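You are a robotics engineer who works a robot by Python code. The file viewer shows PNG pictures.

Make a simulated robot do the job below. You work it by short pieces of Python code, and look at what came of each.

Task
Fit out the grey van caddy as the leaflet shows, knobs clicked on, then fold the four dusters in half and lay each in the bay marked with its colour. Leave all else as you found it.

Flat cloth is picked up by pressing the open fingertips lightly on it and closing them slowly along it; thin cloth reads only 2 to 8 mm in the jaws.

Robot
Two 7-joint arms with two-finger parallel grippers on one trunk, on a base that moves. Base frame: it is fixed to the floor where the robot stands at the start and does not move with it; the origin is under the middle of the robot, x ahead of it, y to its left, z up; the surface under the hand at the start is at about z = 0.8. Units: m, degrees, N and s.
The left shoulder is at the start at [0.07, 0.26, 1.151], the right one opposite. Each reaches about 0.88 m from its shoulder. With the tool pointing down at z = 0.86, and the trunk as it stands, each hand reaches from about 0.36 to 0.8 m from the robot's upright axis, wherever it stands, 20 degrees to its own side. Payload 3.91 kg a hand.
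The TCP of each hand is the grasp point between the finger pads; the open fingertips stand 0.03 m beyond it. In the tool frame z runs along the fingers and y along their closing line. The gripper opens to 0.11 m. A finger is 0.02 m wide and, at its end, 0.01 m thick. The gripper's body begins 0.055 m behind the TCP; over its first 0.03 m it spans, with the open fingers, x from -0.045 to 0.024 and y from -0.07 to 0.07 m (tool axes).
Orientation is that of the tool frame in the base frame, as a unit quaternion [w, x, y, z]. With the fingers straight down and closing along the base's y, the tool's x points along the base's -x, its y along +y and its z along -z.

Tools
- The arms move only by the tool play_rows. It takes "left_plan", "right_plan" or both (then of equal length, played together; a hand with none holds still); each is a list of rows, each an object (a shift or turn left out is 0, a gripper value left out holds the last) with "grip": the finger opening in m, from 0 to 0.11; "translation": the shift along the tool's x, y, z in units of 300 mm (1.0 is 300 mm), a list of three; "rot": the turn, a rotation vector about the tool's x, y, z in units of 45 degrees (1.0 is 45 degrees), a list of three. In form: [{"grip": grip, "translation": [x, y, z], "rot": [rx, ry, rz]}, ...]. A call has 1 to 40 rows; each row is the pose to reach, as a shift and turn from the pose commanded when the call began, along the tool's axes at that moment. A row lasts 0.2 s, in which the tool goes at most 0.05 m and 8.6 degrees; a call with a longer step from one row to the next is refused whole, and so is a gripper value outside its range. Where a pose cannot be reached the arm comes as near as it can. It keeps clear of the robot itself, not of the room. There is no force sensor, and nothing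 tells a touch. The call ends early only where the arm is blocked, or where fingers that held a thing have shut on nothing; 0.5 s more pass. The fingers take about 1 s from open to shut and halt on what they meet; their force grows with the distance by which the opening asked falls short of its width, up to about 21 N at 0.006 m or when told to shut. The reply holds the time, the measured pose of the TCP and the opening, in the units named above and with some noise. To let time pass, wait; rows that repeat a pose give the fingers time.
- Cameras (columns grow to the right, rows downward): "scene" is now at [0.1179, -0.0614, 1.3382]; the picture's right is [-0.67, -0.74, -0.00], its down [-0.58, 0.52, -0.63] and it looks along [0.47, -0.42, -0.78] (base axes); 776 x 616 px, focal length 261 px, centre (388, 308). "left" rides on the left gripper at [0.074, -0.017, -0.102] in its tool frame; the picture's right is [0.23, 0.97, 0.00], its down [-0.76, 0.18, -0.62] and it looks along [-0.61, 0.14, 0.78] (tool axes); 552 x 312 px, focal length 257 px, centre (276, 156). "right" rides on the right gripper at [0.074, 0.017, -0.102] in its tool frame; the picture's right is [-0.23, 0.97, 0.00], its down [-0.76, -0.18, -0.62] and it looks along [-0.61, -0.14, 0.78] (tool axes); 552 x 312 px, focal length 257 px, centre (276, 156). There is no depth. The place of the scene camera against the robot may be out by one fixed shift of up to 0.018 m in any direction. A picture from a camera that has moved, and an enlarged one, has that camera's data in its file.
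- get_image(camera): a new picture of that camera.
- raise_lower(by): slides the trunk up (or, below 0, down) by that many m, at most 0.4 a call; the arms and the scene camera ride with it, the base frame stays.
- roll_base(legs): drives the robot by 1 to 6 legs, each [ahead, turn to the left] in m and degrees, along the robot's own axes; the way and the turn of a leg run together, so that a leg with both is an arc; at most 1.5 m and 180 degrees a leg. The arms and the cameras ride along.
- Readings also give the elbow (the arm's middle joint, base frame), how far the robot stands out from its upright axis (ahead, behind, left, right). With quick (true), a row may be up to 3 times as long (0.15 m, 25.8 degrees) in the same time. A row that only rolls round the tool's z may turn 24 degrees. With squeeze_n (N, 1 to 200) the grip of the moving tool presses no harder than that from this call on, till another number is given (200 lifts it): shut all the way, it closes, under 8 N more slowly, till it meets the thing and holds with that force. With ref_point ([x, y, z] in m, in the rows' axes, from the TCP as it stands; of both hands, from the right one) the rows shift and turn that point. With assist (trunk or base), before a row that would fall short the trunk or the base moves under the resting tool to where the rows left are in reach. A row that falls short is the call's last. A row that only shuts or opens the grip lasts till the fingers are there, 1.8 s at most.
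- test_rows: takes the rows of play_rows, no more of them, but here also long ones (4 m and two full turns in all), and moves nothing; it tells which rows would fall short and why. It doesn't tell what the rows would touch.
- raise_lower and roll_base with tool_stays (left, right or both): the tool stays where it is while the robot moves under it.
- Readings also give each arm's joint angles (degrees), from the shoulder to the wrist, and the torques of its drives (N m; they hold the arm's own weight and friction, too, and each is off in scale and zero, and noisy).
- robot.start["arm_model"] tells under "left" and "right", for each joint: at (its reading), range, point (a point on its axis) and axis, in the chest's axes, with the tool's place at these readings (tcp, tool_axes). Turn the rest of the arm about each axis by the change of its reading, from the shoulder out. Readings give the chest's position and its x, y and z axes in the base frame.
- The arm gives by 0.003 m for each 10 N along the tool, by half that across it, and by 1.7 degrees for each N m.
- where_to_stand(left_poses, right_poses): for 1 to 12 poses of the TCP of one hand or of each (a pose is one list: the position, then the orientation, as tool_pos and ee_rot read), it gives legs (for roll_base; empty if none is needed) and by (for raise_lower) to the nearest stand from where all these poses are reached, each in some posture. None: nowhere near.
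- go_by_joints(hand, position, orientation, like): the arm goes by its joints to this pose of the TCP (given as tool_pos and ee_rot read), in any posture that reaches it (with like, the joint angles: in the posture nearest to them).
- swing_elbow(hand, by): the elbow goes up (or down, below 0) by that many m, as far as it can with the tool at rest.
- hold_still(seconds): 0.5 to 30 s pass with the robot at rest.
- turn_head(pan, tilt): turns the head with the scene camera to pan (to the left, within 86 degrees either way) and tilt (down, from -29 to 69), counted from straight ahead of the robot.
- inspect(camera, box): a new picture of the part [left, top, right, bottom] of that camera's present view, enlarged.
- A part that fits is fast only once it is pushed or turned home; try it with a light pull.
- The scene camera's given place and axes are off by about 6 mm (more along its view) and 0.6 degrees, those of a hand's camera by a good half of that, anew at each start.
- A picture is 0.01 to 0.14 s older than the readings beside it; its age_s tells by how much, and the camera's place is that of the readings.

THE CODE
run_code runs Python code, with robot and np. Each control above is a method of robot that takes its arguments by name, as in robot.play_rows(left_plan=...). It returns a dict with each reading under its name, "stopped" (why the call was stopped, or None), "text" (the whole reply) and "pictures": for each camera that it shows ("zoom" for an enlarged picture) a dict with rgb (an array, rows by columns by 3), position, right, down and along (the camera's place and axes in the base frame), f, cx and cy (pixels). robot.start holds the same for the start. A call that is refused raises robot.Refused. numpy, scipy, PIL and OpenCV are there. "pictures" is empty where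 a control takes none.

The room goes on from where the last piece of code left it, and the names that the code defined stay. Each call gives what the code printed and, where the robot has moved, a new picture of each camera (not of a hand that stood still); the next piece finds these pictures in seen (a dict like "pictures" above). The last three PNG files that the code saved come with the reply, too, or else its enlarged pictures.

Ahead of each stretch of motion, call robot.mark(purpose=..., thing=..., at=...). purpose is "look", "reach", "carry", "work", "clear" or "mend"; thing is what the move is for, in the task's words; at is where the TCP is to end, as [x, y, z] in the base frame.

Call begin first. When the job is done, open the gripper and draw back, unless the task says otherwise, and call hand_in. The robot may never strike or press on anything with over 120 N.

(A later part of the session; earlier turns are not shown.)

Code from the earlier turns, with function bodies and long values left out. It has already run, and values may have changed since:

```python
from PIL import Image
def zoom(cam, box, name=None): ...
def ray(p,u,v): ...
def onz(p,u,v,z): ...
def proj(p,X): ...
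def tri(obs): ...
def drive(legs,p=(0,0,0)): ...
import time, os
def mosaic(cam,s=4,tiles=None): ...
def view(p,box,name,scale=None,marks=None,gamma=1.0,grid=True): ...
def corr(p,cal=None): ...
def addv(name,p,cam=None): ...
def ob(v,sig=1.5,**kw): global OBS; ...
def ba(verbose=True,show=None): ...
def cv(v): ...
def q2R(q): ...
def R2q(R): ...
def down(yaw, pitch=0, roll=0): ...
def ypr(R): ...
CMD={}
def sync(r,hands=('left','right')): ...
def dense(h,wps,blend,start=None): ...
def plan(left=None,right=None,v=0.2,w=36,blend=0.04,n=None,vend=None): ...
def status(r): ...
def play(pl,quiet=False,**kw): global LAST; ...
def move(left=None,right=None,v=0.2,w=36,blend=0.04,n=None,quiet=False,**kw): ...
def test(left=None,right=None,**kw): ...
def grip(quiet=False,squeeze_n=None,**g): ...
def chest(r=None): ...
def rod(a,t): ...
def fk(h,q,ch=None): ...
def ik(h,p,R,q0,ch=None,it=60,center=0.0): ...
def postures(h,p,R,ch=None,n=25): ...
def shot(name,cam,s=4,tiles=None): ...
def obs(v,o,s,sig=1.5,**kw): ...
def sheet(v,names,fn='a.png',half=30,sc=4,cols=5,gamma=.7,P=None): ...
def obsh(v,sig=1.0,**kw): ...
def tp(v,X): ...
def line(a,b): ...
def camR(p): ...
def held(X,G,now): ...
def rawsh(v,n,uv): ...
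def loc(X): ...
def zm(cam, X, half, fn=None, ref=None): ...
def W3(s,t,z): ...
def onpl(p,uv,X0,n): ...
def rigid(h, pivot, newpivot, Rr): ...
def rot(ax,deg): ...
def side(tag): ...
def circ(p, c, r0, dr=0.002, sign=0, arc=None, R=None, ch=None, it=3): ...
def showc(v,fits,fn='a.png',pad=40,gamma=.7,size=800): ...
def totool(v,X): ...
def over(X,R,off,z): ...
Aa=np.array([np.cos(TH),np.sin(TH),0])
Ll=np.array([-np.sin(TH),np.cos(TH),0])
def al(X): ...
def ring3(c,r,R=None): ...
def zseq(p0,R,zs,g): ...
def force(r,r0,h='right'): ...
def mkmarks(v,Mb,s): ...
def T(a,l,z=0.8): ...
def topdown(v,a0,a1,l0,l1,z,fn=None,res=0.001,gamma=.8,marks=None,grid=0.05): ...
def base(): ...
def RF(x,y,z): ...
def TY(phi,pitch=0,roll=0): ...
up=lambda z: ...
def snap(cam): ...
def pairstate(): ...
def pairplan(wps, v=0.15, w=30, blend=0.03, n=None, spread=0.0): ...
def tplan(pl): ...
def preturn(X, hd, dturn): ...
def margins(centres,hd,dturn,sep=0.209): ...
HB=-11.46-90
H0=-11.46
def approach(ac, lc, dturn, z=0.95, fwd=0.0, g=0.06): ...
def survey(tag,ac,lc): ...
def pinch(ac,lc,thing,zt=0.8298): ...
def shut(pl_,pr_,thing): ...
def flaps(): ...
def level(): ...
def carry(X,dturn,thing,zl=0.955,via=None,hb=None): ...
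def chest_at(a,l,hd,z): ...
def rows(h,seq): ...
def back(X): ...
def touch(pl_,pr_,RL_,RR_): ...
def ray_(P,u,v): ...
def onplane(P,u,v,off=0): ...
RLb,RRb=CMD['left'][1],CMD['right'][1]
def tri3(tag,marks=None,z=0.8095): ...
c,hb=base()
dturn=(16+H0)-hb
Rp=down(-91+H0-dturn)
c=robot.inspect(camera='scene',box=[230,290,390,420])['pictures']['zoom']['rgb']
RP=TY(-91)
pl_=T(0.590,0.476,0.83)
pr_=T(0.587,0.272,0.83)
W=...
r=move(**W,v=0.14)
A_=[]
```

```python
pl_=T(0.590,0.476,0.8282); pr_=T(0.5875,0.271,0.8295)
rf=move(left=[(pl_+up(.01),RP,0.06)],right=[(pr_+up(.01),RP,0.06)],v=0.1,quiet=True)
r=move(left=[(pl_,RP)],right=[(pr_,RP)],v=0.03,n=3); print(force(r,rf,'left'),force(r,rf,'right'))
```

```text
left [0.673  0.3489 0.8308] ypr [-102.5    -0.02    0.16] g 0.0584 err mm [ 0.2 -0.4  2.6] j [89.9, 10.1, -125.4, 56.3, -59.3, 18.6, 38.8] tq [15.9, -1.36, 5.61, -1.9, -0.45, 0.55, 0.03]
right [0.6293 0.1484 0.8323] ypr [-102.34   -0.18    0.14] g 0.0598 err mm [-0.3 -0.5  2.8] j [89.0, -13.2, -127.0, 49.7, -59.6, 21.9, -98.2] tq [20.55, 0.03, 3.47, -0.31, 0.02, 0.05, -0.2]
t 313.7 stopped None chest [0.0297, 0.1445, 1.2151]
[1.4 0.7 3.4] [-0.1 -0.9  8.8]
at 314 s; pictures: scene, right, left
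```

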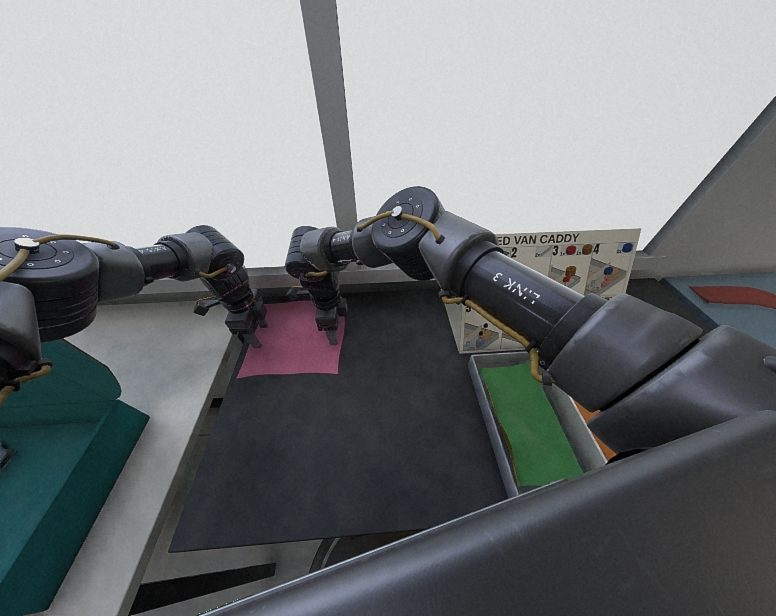

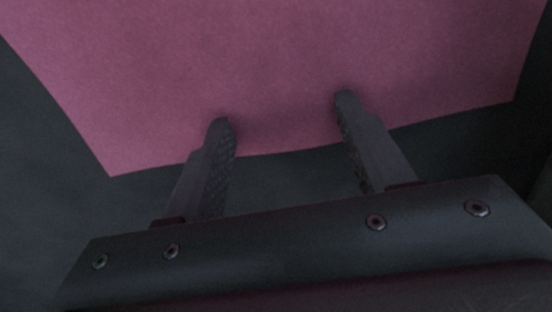

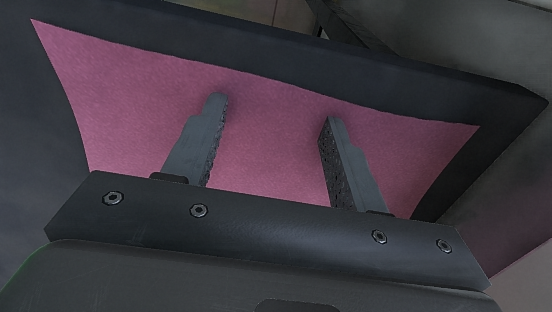

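```python
def pinkview(tag):
    shot('L'+tag,'left',2,lambda i,j:True); shot('R'+tag,'right',2,lambda i,j:True); shot('S'+tag,'scene',4,lambda i,j:i in(1,2) and j in (1,2))
    A_=[]
    for v in ('L'+tag,'R'+tag,'S'+tag):
        topdown(v,0.43,0.75,0.22,0.53,0.801,'t.png',res=0.0006,grid=0.02,marks=[[(0.59,0.476)],[(0.587,0.272)],[(0.464,0.53),(0.4615,0.22)],[(0.7145,0.53),(0.712,0.22)]]); A_.append(np.array(Image.open('t.png')))
    os.remove('t.png');Image.fromarray(np.hstack(A_)).save('a.png')
robot.mark(purpose="work",thing="pink duster",at=[float(x) for x in pr_])
try:
    r=play({h:[(CMD[h][0],CMD[h][1],g) for g in (0.048,0.036)] for h in ('left','right')})
except RuntimeError as e:
    print('stop')
pinkview('p3')
```

```text
left [0.6724 0.349  0.8307] ypr [-102.34    0.16    0.02] g 0.0353 err mm [-0.4 -0.3  2.5] j [89.9, 10.2, -125.3, 56.4, -59.3, 18.7, 38.9] tq [16.63, -0.16, 6.2, -1.71, 0.04, 0.24, 0.0]
right [0.6289 0.1487 0.8322] ypr [-102.34   -0.02    0.16] g 0.0357 err mm [-0.7 -0.2  2.7] j [89.0, -13.4, -127.1, 49.3, -59.7, 22.2, -98.3] tq [21.65, 0.75, 3.65, -0.22, -0.02, -0.05, -0.11]
t 315.1 stopped None chest [0.0296, 0.1444, 1.2149]
at 315 s; pictures: scene, right, left, a.png
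```

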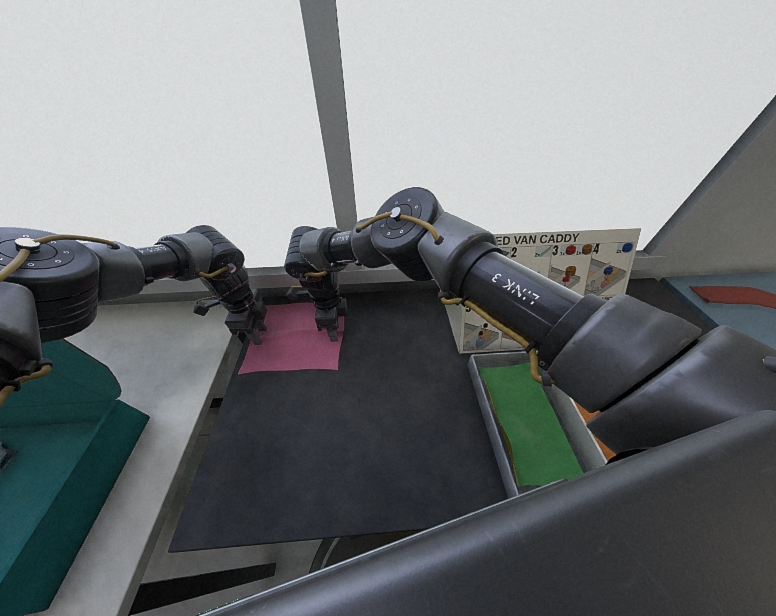

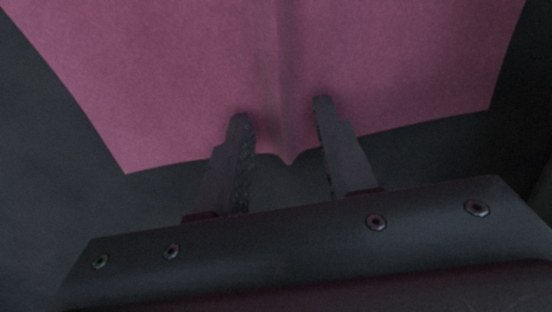

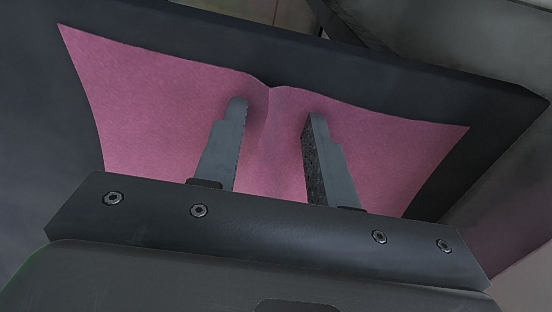

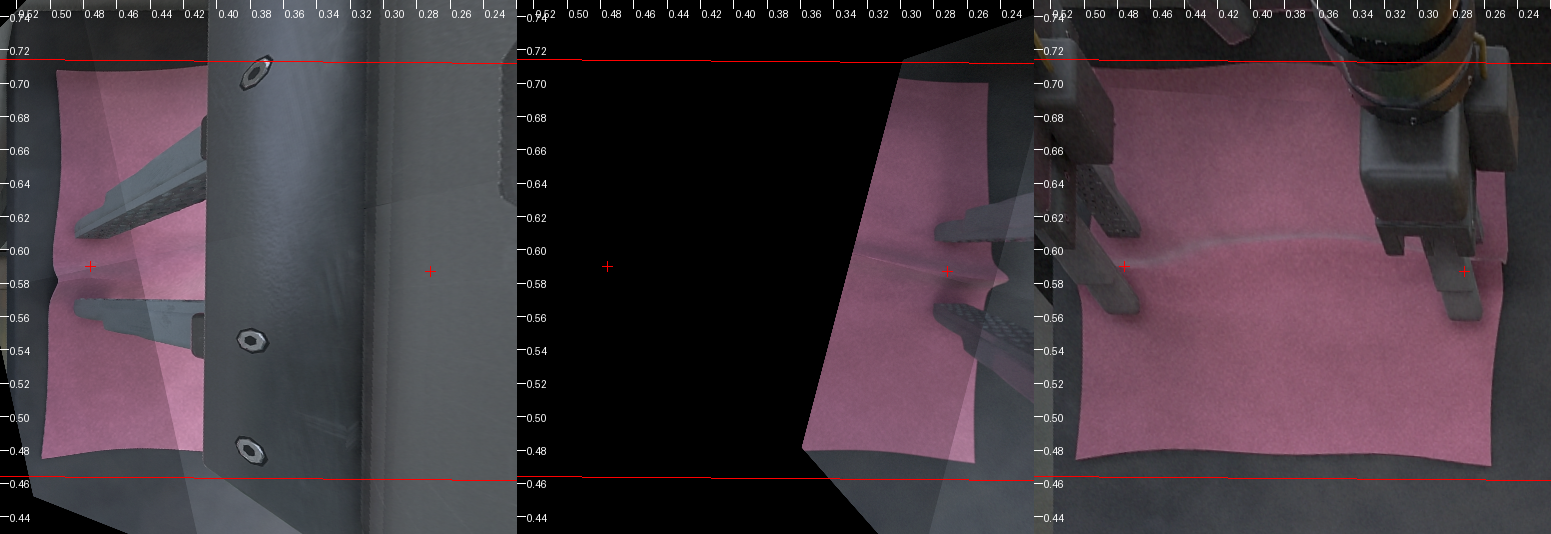

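```python
pl2=pl_-up(0.001)
try:
    r=play({'left':[(pl2,RP,0.036)]+[(pl2,RP,g) for g in (0.024,0.012,0.0)],'right':[(pr_,RP,g) for g in (0.036,0.024,0.012,0.0)]})
except RuntimeError as e:
    print('stop')
pinkview('p4')
```

```text
left [0.6706 0.3485 0.8307] ypr [-102.66   -0.3    -0.2 ] g 0.0035 err mm [-2.2 -0.8  3.5] j [89.8, 9.9, -125.5, 56.4, -59.6, 18.6, 38.8] tq [16.96, -0.93, 6.18, -3.19, 1.16, -0.34, -0.01]
right [0.6287 0.1489 0.8322] ypr [-102.5     0.14    0.18] g 0.0028 err mm [-0.9  0.   2.7] j [88.9, -13.6, -127.3, 49.0, -59.8, 22.3, -98.3] tq [22.34, 0.95, 3.49, -0.92, 0.05, -0.24, -0.19]
t 321.3 stopped None chest [0.0288, 0.1444, 1.2149]
at 321 s; pictures: scene, right, left, a.png
```

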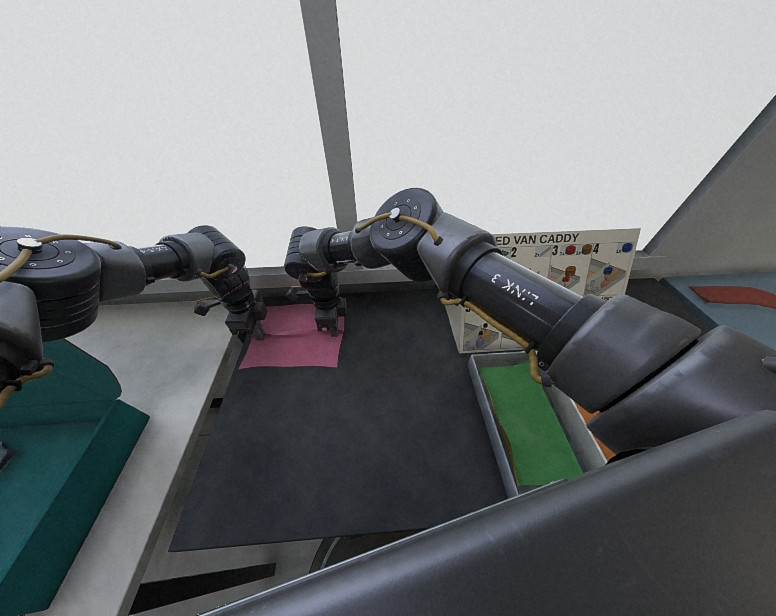

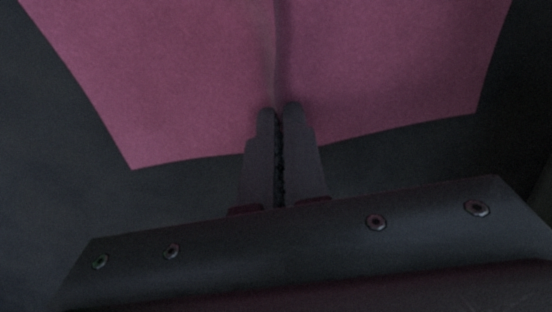

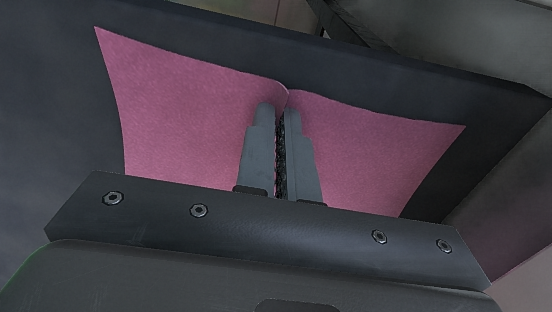

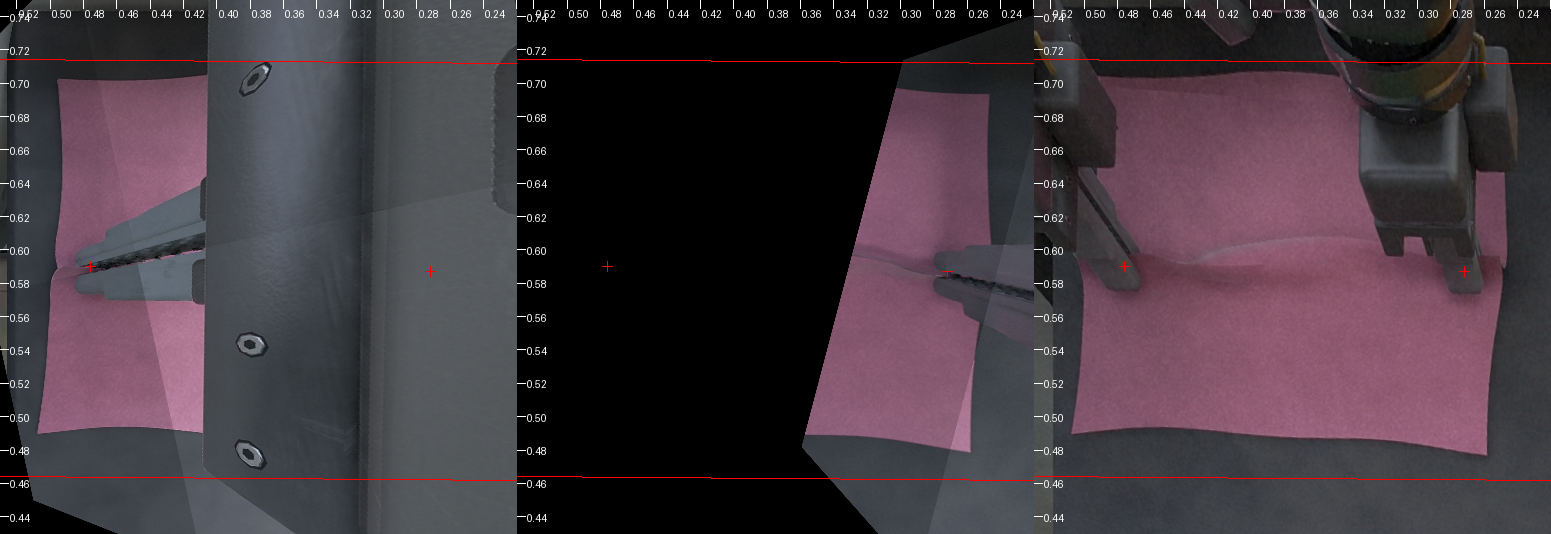

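```python
c,hb=base(); dturn=(-63+H0)-hb; print('dturn',dturn)
Xo=T(0.27,-0.245,1.025)
c0,h0=pairstate(); X1,h1=preturn(Xo,HB,dturn); print(al(X1),h1-H0)
CMD['left'][0]=CMD['left'][0]+up(0.002)
u1=c0+up(0.09)-0.005*Aa; u2=c0+up(0.15)-0.01*Ll-0.045*Aa
pl=pairplan([(u1,h0),(u2,h0-3),(X1,h1)],v=0.11,w=28,blend=0.03)
assert tplan(pl)
robot.mark(purpose="carry",thing="pink duster",at=[float(x) for x in T(0.214,-0.371,0.853)])
r=play(pl); print(r['text'])
c=robot.inspect(camera='scene',box=[210,270,400,410])['pictures']['zoom']['rgb']
Image.fromarray(c).save('a.png')
```

```text
dturn -74.60896869105851
[0.4495 0.3039 1.025 ] -15.3910313089415
17 rows: every row is in reach
left [0.5475 0.2998 1.0234] ypr [-117.23   -0.14    0.22] g 0.0028 err mm [ 0.3 -0.2 -1.4] j [113.7, 19.6, -113.3, 103.4, -70.4, 18.0, 55.1] tq [15.28, -0.12, 8.68, -2.6, -0.24, 0.28, 0.01]
right [0.4548 0.1168 1.0251] ypr [-116.97   -0.22   -0.14] g 0.0028 err mm [ 0.2 -0.3 -0.1] j [114.0, 4.3, -105.4, 113.0, -68.0, 16.9, -44.2] tq [19.85, 3.34, 6.98, -0.69, -0.13, 0.07, -0.17]
t 325.0 stopped None chest [0.0308, 0.1446, 1.2154]
clock: 325.0
left_tool_pos: [0.5475, 0.2998, 1.0234]
left_ee_rot: [0.001, 0.854, 0.521, 0.002]
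left_grip_width: 0.0028
left_joint angles: [113.7, 19.6, -113.3, 103.4, -70.4, 18.0, 55.1]
left_joint torques: [15.28, -0.12, 8.68, -2.6, -0.24, 0.28, 0.01]
left_elbow: [0.44, 0.506, 1.351]
right_tool_pos: [0.4548, 0.1168, 1.0251]
right_ee_rot: [-0.002, 0.853, 0.523, 0.001]
right_grip_width: 0.0028
right_joint angles: [114.0, 4.3, -105.4, 113.0, -68.0, 16.9, -44.2]
right_joint torques: [19.85, 3.34, 6.98, -0.69, -0.13, 0.07, -0.17]
right_elbow: [0.451, -0.113, 1.363]
left joints allow a turn about the tool's z of: [230.0, -120.0]
right joints allow a turn about the tool's z of: [210.0, -130.0]
trunk travel left (down, up): [-0.725, 0.215]
robot x, y, heading: [0.0299, 0.1467, -0.0]
stands out: [0.58, 0.28, 0.43, 0.33]
chest position: [0.0308, 0.1446, 1.2154]
chest axes: [[1.0, 0.0026, -0.0001], [-0.0026, 1.0, -0.0001], [0.0001, 0.0001, 1.0]]
head pan, tilt: [-15.1, 48.1]
at 326 s; pictures: scene, right, left, a.png
```

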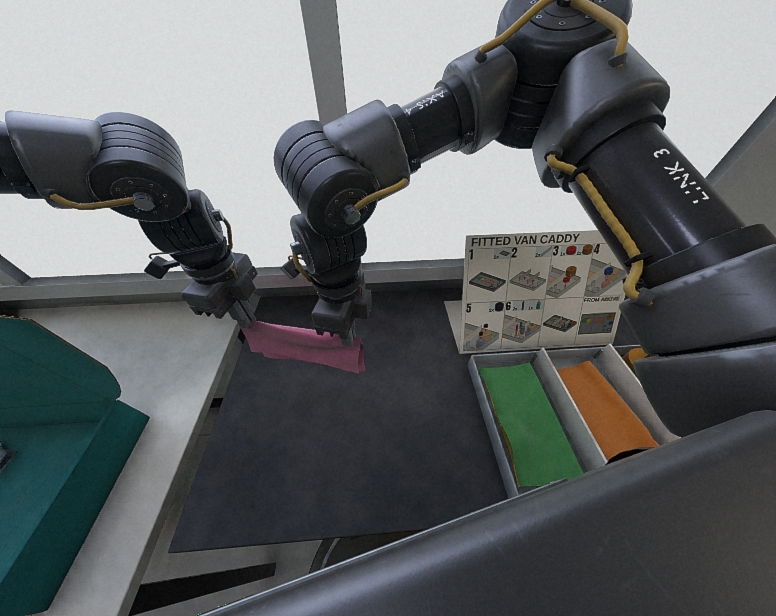

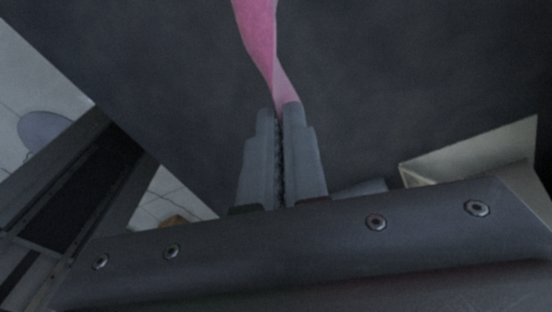

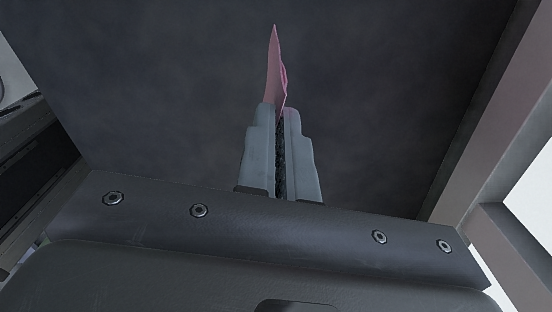

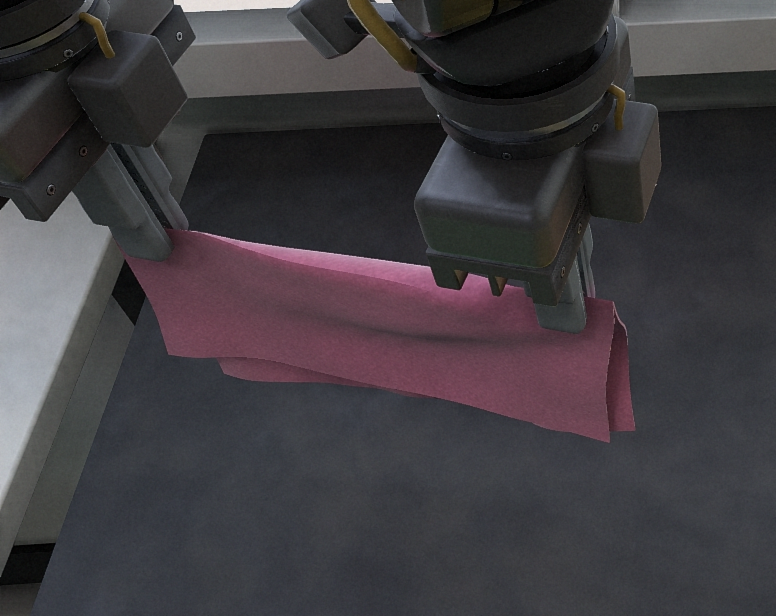

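```python
r=robot.roll_base(legs=[[0,float(dturn)]]); LAST=r; sync(r)
print(al(CMD['left'][0]),al(CMD['right'][0]),pairstate()[1]-H0,base()[1]-H0)
AC=0.318
p1=[(T(0.30,-0.32,1.025),HB),(T(AC,-0.374,1.02),HB),(T(AC,-0.378,0.995),HB),(T(AC,-0.388,0.978),HB)]
path=[(-0.385,0.958),(-0.364,0.938),(-0.333,0.908),(-0.304,0.881),(-0.284,0.851)]
pl=pairplan(p1+[(T(AC,l,z),HB) for l,z in path],v=0.09,w=28,blend=0.015)
print(tplan(pl))
```

```text
[ 0.3754 -0.2408  1.0234] [ 0.1702 -0.2425  1.0254] -89.52146800713984 -62.58987804881732
23 rows: every row is in reach
True
at 331 s; pictures: scene, right, left
```

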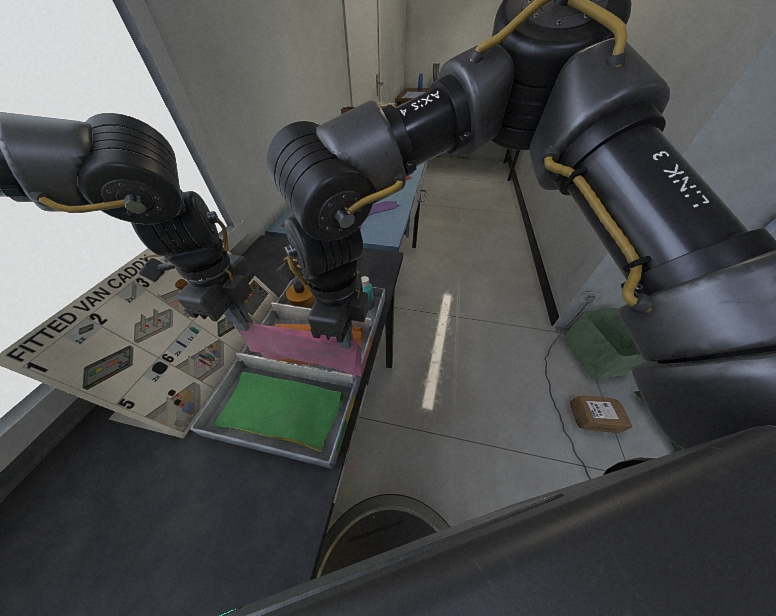

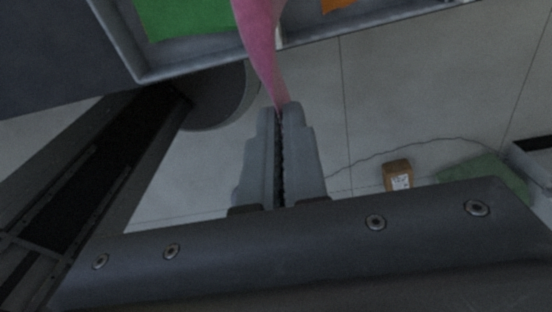

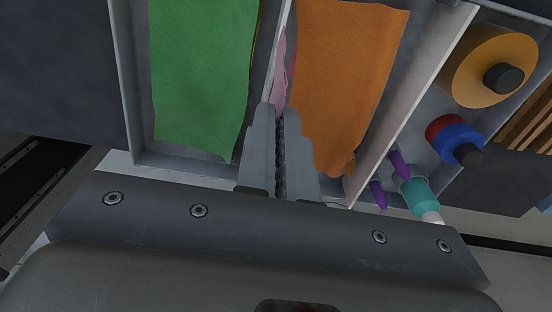

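```python
pl=pairplan(p1,v=0.09,w=28,blend=0.015)
r=play(pl)
c=robot.inspect(camera='scene',box=[230,270,400,410])['pictures']['zoom']['rgb']
Image.fromarray(c).save('a.png')
```

```text
left [ 0.3356 -0.463   0.9769] ypr [168.18  -0.04   0.34] g 0.0032 err mm [ 0.4  0.8 -0.1] j [103.4, -1.2, -127.7, 49.5, -67.8, 34.1, 25.3] tq [18.77, 1.46, 5.86, -4.14, -0.08, 0.12, 0.09]
right [ 0.1347 -0.4228  0.9791] ypr [168.07   0.14  -0.22] g 0.0028 err mm [0.7 0.3 0.1] j [107.6, 1.5, -118.2, 78.4, -66.1, 22.8, -74.8] tq [24.16, 2.14, 6.14, -1.07, -0.08, -0.13, -0.12]
t 335.1 stopped None chest [0.0309, 0.1443, 1.2153]
at 336 s; pictures: scene, right, left, a.png
```

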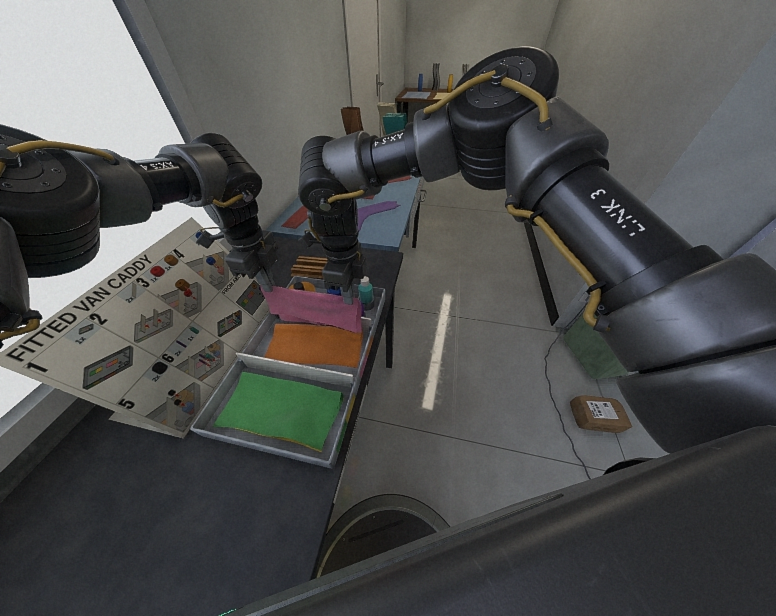

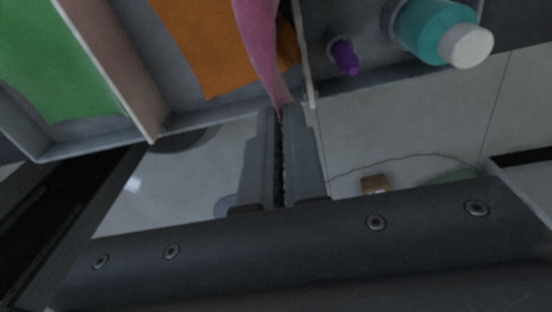

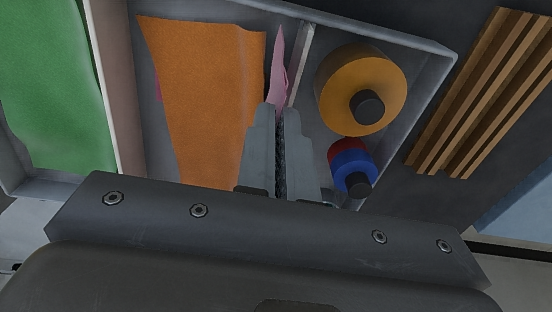

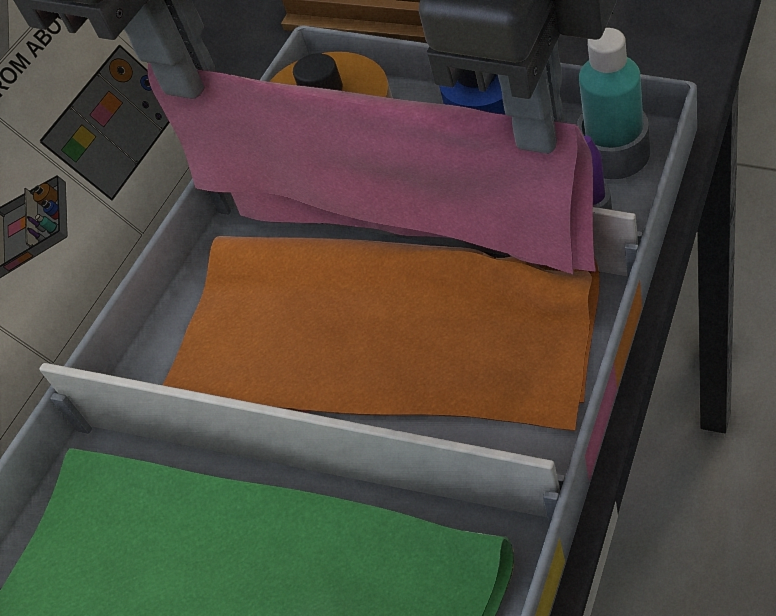

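```python
path=[(-0.383,0.961),(-0.364,0.940),(-0.333,0.909),(-0.304,0.881),(-0.284,0.851)]
pl=pairplan([(T(AC,l,z),HB) for l,z in path],v=0.07,w=28,blend=0.012)
assert tplan(pl)
r=play(pl)
c=robot.inspect(camera='scene',box=[220,280,400,430])['pictures']['zoom']['rgb']
Image.fromarray(c).save('b.png'); tri3('p6',z=0.815)
```

```text
15 rows: every row is in reach
left [ 0.356  -0.3622  0.8498] ypr [168.18  -0.     0.  ] g 0.0032 err mm [ 0.2 -0.3 -0.2] j [94.4, 15.2, -122.3, 81.1, -59.7, 8.9, 39.2] tq [16.97, 0.03, 8.15, -1.04, -0.05, 0.15, 0.07]
right [ 0.1551 -0.3211  0.8524] ypr [168.07   0.14  -0.22] g 0.0028 err mm [0.4 0.  0.4] j [94.7, -3.0, -119.1, 90.0, -60.6, 4.8, -59.1] tq [21.91, 0.95, 6.74, 1.14, -0.03, -0.07, -0.13]
t 339.8 stopped None chest [0.0309, 0.1441, 1.2151]
at 340 s; pictures: scene, right, left, b.png, a.png
```

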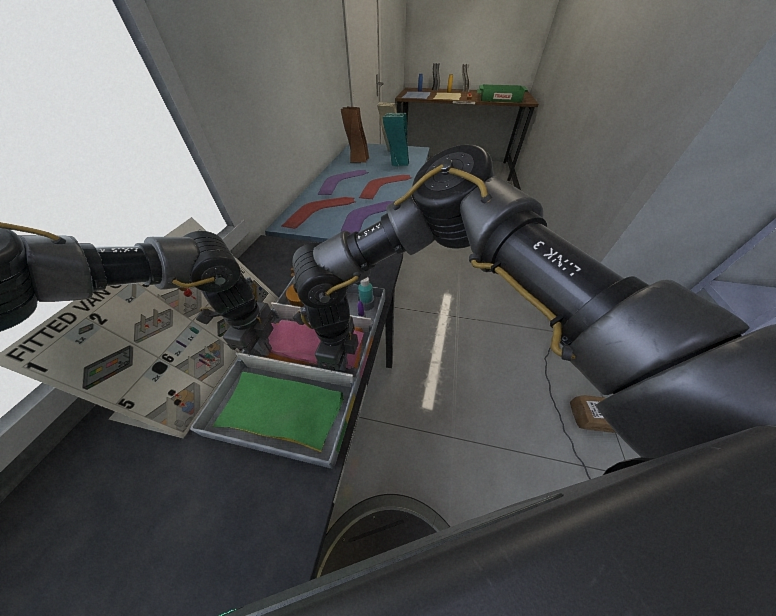

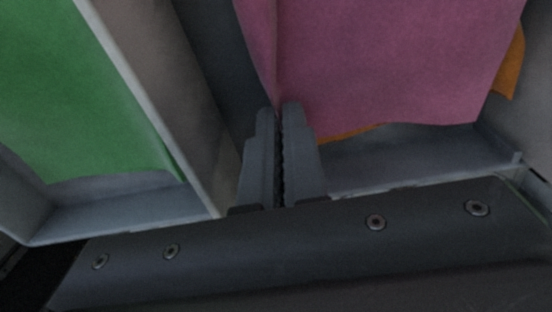

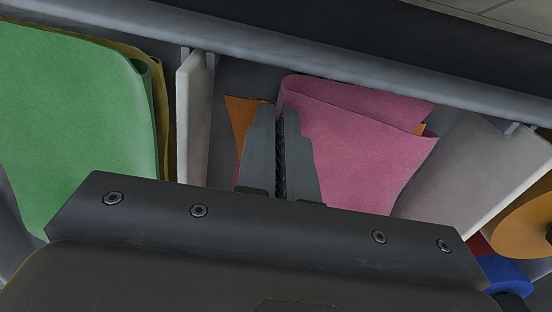

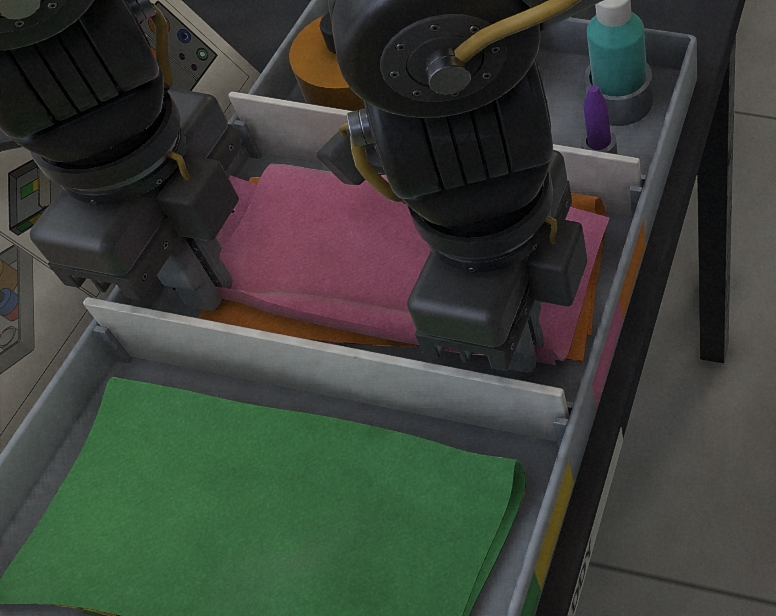

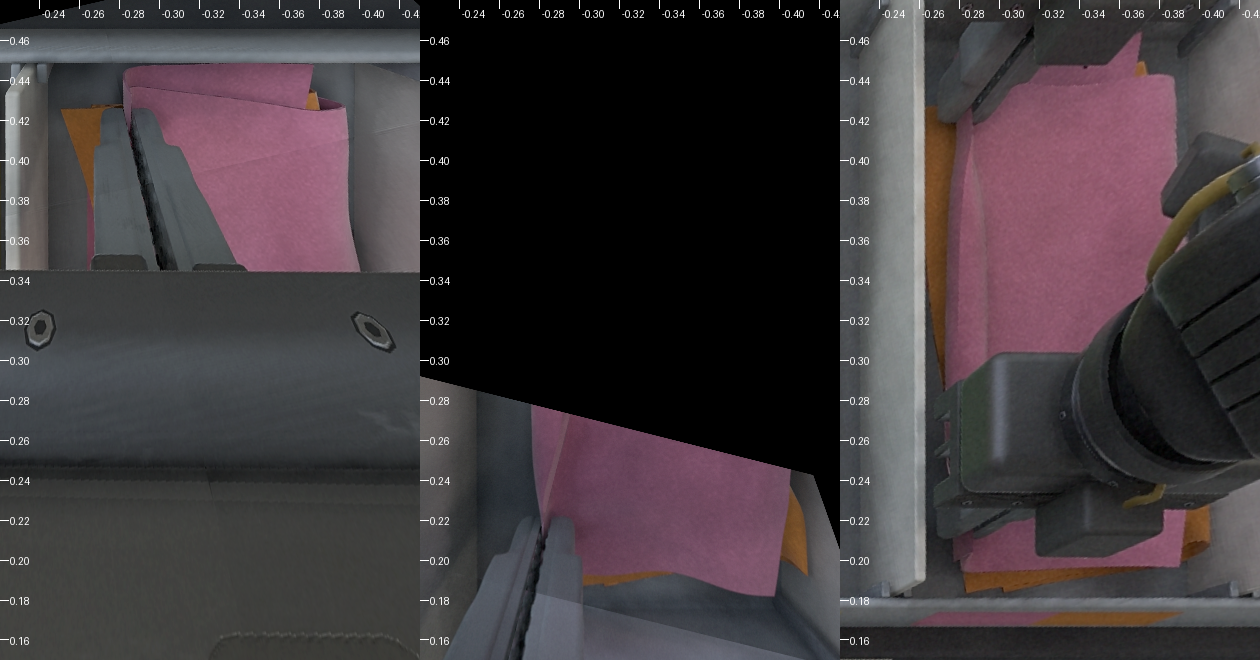

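```python
c=robot.inspect(camera='left',box=[350,60,490,180])['pictures']['zoom']['rgb']
Image.fromarray(c).save('a.png')
c=robot.inspect(camera='scene',box=[262,305,322,355])['pictures']['zoom']['rgb']
Image.fromarray(c).save('b.png')
c=robot.inspect(camera='right',box=[380,10,552,150])['pictures']['zoom']['rgb']
Image.fromarray((255*(c/255.)**.7).astype(np.uint8)).save('c.png')
```

```text
at 340 s; pictures: a.png, b.png, c.png
```

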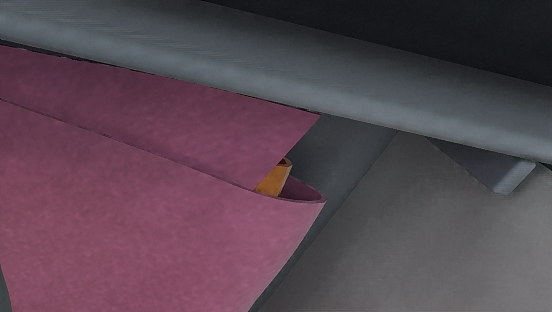

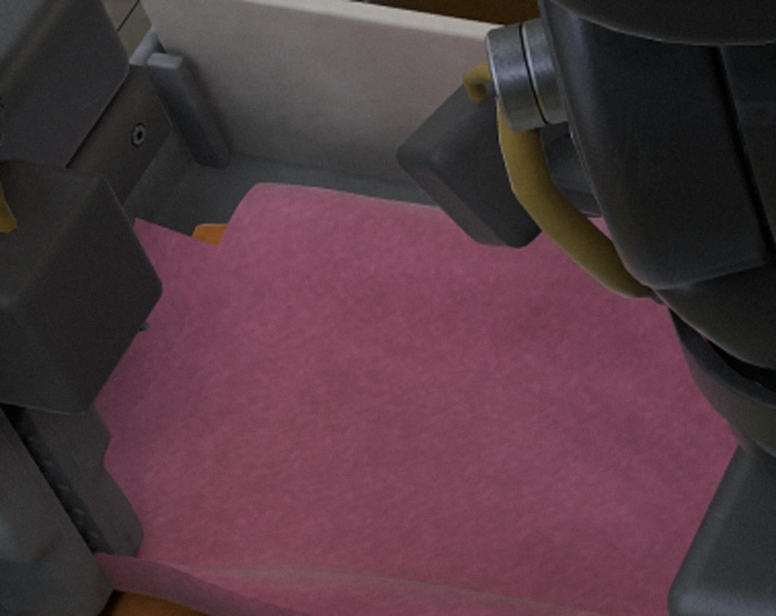

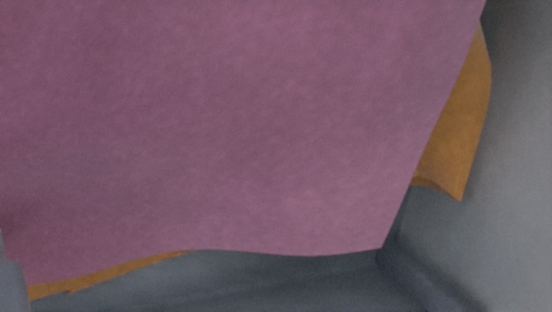

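```python
RLb,RRb=CMD['left'][1],CMD['right'][1]
aL=al(CMD['left'][0])[0]; aR=al(CMD['right'][0])[0]
robot.mark(purpose="clear",thing="pink duster",at=[float(x) for x in T(aR,-0.28,0.985)])
grip(left=0.02,right=0.02,quiet=True)
r=move(left=[(T(aL,-0.283,0.895),RLb,0.02),(T(aL-0.01,-0.28,0.985),RLb,0.05)],
       right=[(T(aR,-0.283,0.895),RRb,0.02),(T(aR,-0.28,0.985),RRb,0.05)],v=0.11,blend=0.02)
c=robot.inspect(camera='scene',box=[220,280,400,430])['pictures']['zoom']['rgb']
Image.fromarray(c).save('b.png'); tri3('p7',z=0.818)
c=robot.inspect(camera='left',box=[240,0,460,124])['pictures']['zoom']['rgb']
Image.fromarray(c).save('c.png')
```

```text
left [ 0.3479 -0.3559  0.9851] ypr [168.18  -0.02   0.23] g 0.049 err mm [1.1 0.1 0.1] j [108.6, 17.6, -117.0, 90.1, -68.6, 17.5, 43.9] tq [16.02, -1.25, 8.41, -2.66, -0.1, 0.25, 0.02]
right [ 0.1558 -0.3173  0.9848] ypr [168.07  -0.23  -0.02] g 0.049 err mm [ 0.3 -0.1 -0.2] j [108.4, 0.0, -109.7, 97.7, -67.9, 15.5, -54.6] tq [21.8, 2.45, 6.77, -0.52, -0.17, 0.05, -0.23]
t 342.9 stopped None chest [0.0309, 0.1441, 1.2154]
at 343 s; pictures: scene, right, left, b.png, a.png, c.png
```

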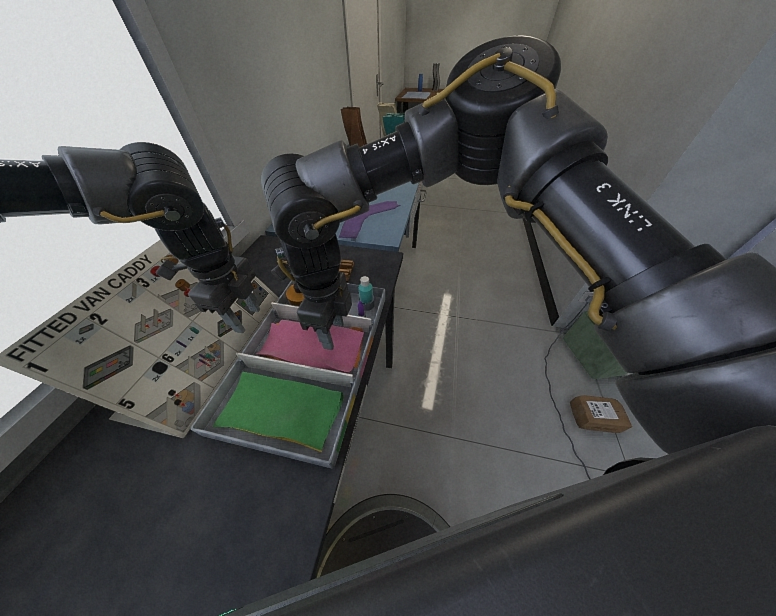

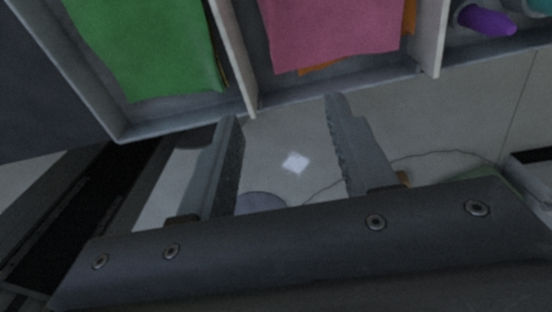

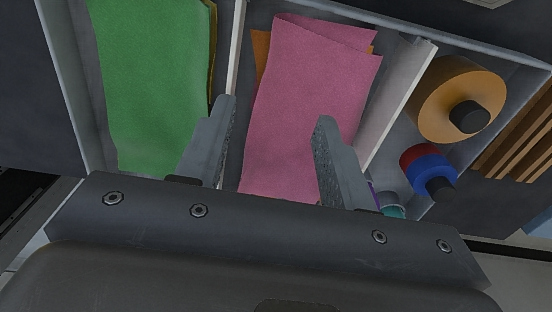

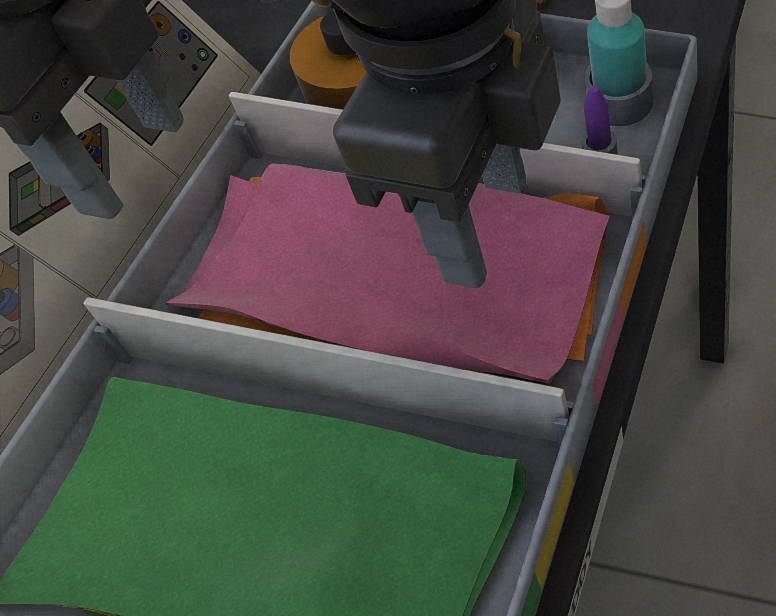

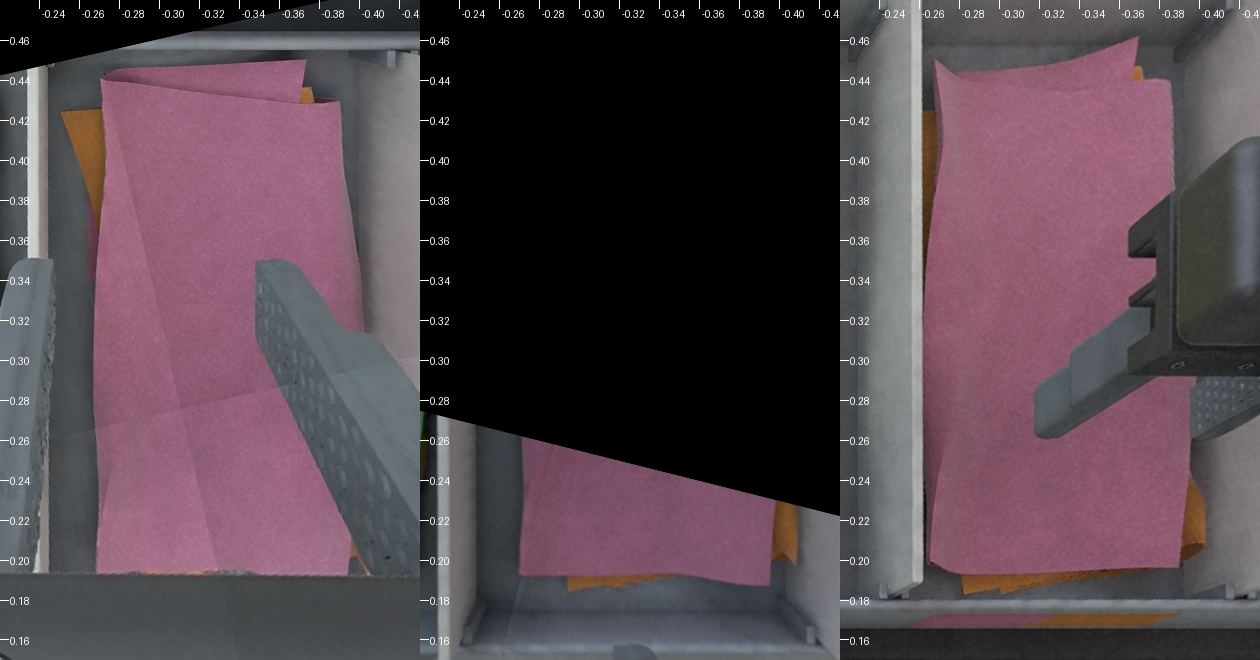

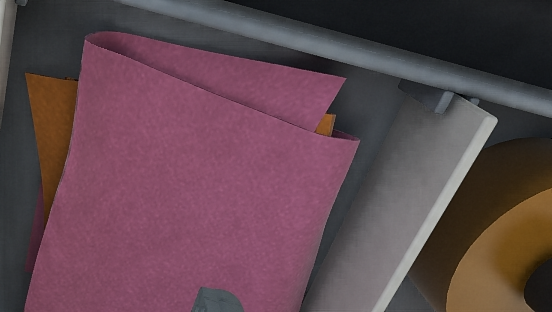

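```python
WL=[(T(0.37,-0.16,1.06),RLb,0.08)]; WR=[(T(0.13,-0.22,1.06),RRb,0.08)]
print(test(left=WL,right=WR)['text'])
robot.mark(purpose="clear",thing="van caddy",at=[float(x) for x in WR[0][0]])
r=move(left=WL,right=WR,v=0.15)
c=robot.inspect(camera='scene',box=[180,260,420,480])['pictures']['zoom']['rgb']
Image.fromarray(c).save('a.png')
c=robot.inspect(camera='scene',box=[280,265,400,360])['pictures']['zoom']['rgb']
Image.fromarray(c).save('b.png')
```

```text
7 rows: every row is in reach
every row is in reach
left [ 0.3319 -0.2306  1.0602] ypr [168.18  -0.13   0.1 ] g 0.0791 err mm [ 1.1 -0.3  0.2] j [122.6, 27.1, -113.0, 122.8, -68.3, 20.1, 66.0] tq [12.81, -2.78, 8.0, -2.92, -0.19, 0.31, -0.01]
right [ 0.084  -0.2415  1.0596] ypr [168.07  -0.24   0.09] g 0.0788 err mm [ 0.3 -0.1 -0.4] j [117.9, 8.7, -99.8, 123.8, -69.8, 19.6, -35.8] tq [17.65, 2.25, 6.37, -0.9, -0.07, 0.01, -0.17]
t 345.0 stopped None chest [0.0307, 0.1441, 1.2149]
at 345 s; pictures: scene, right, left, a.png, b.png
```

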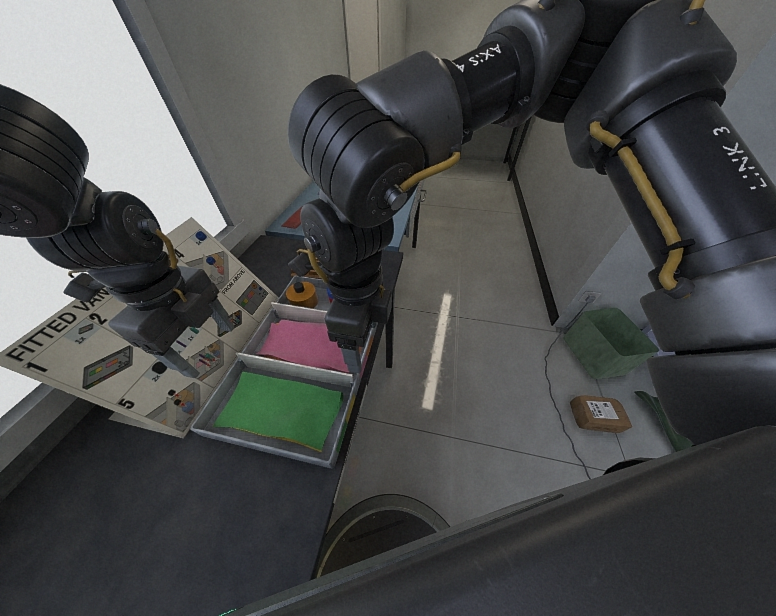

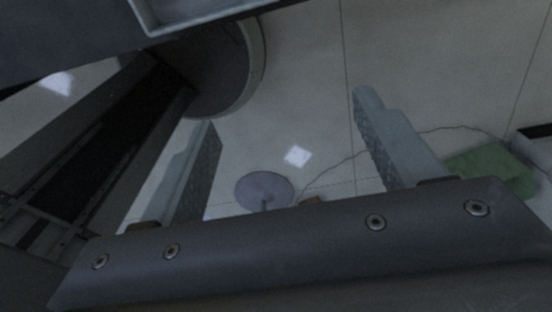

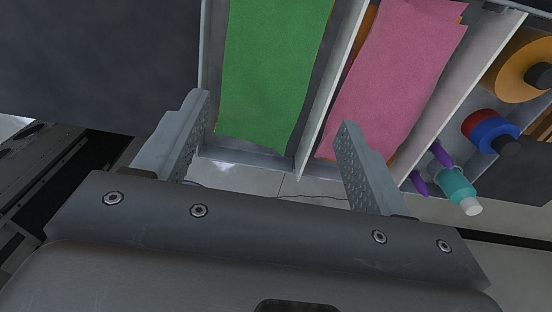

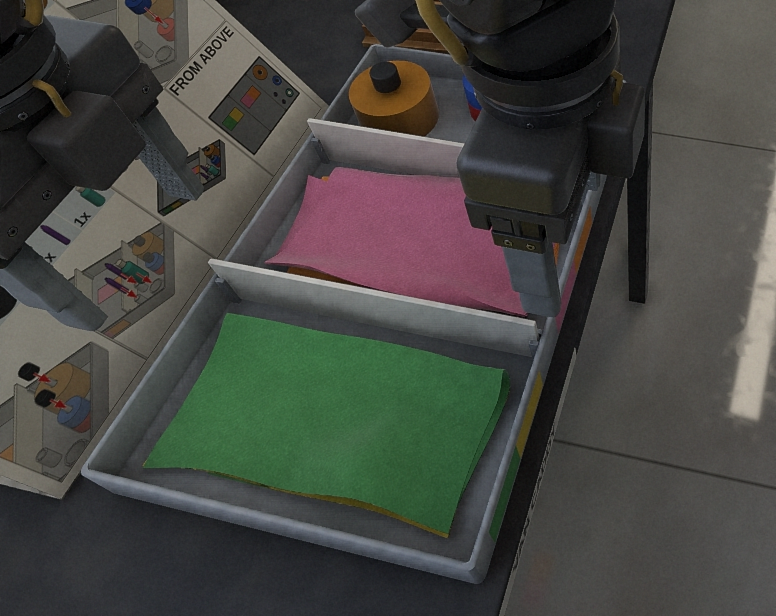

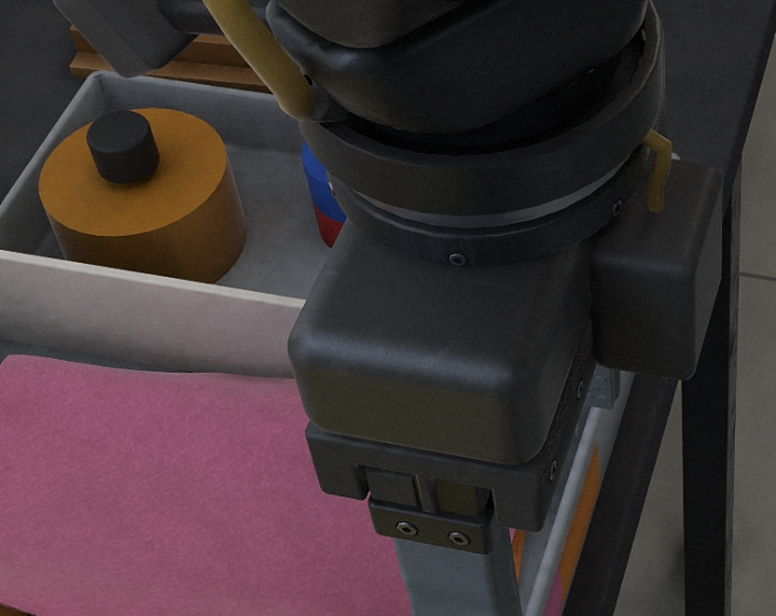

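```python
c=robot.inspect(camera='left',box=[290,0,552,230])['pictures']['zoom']['rgb']
Image.fromarray(c).resize((1104,624),Image.LANCZOS).save('a.png')
p=cv('Sp'); im=p['rgb']; s=im.shape[1]/776
Image.fromarray(im[int(225*s):int(360*s),int(440*s):int(582*s)]).resize((1100,1046),Image.LANCZOS).save('b.png')
c=robot.inspect(camera='scene',box=[215,265,285,325])['pictures']['zoom']['rgb']
Image.fromarray(c).save('c.png')
```

```text
at 345 s; pictures: a.png, b.png, c.png
```

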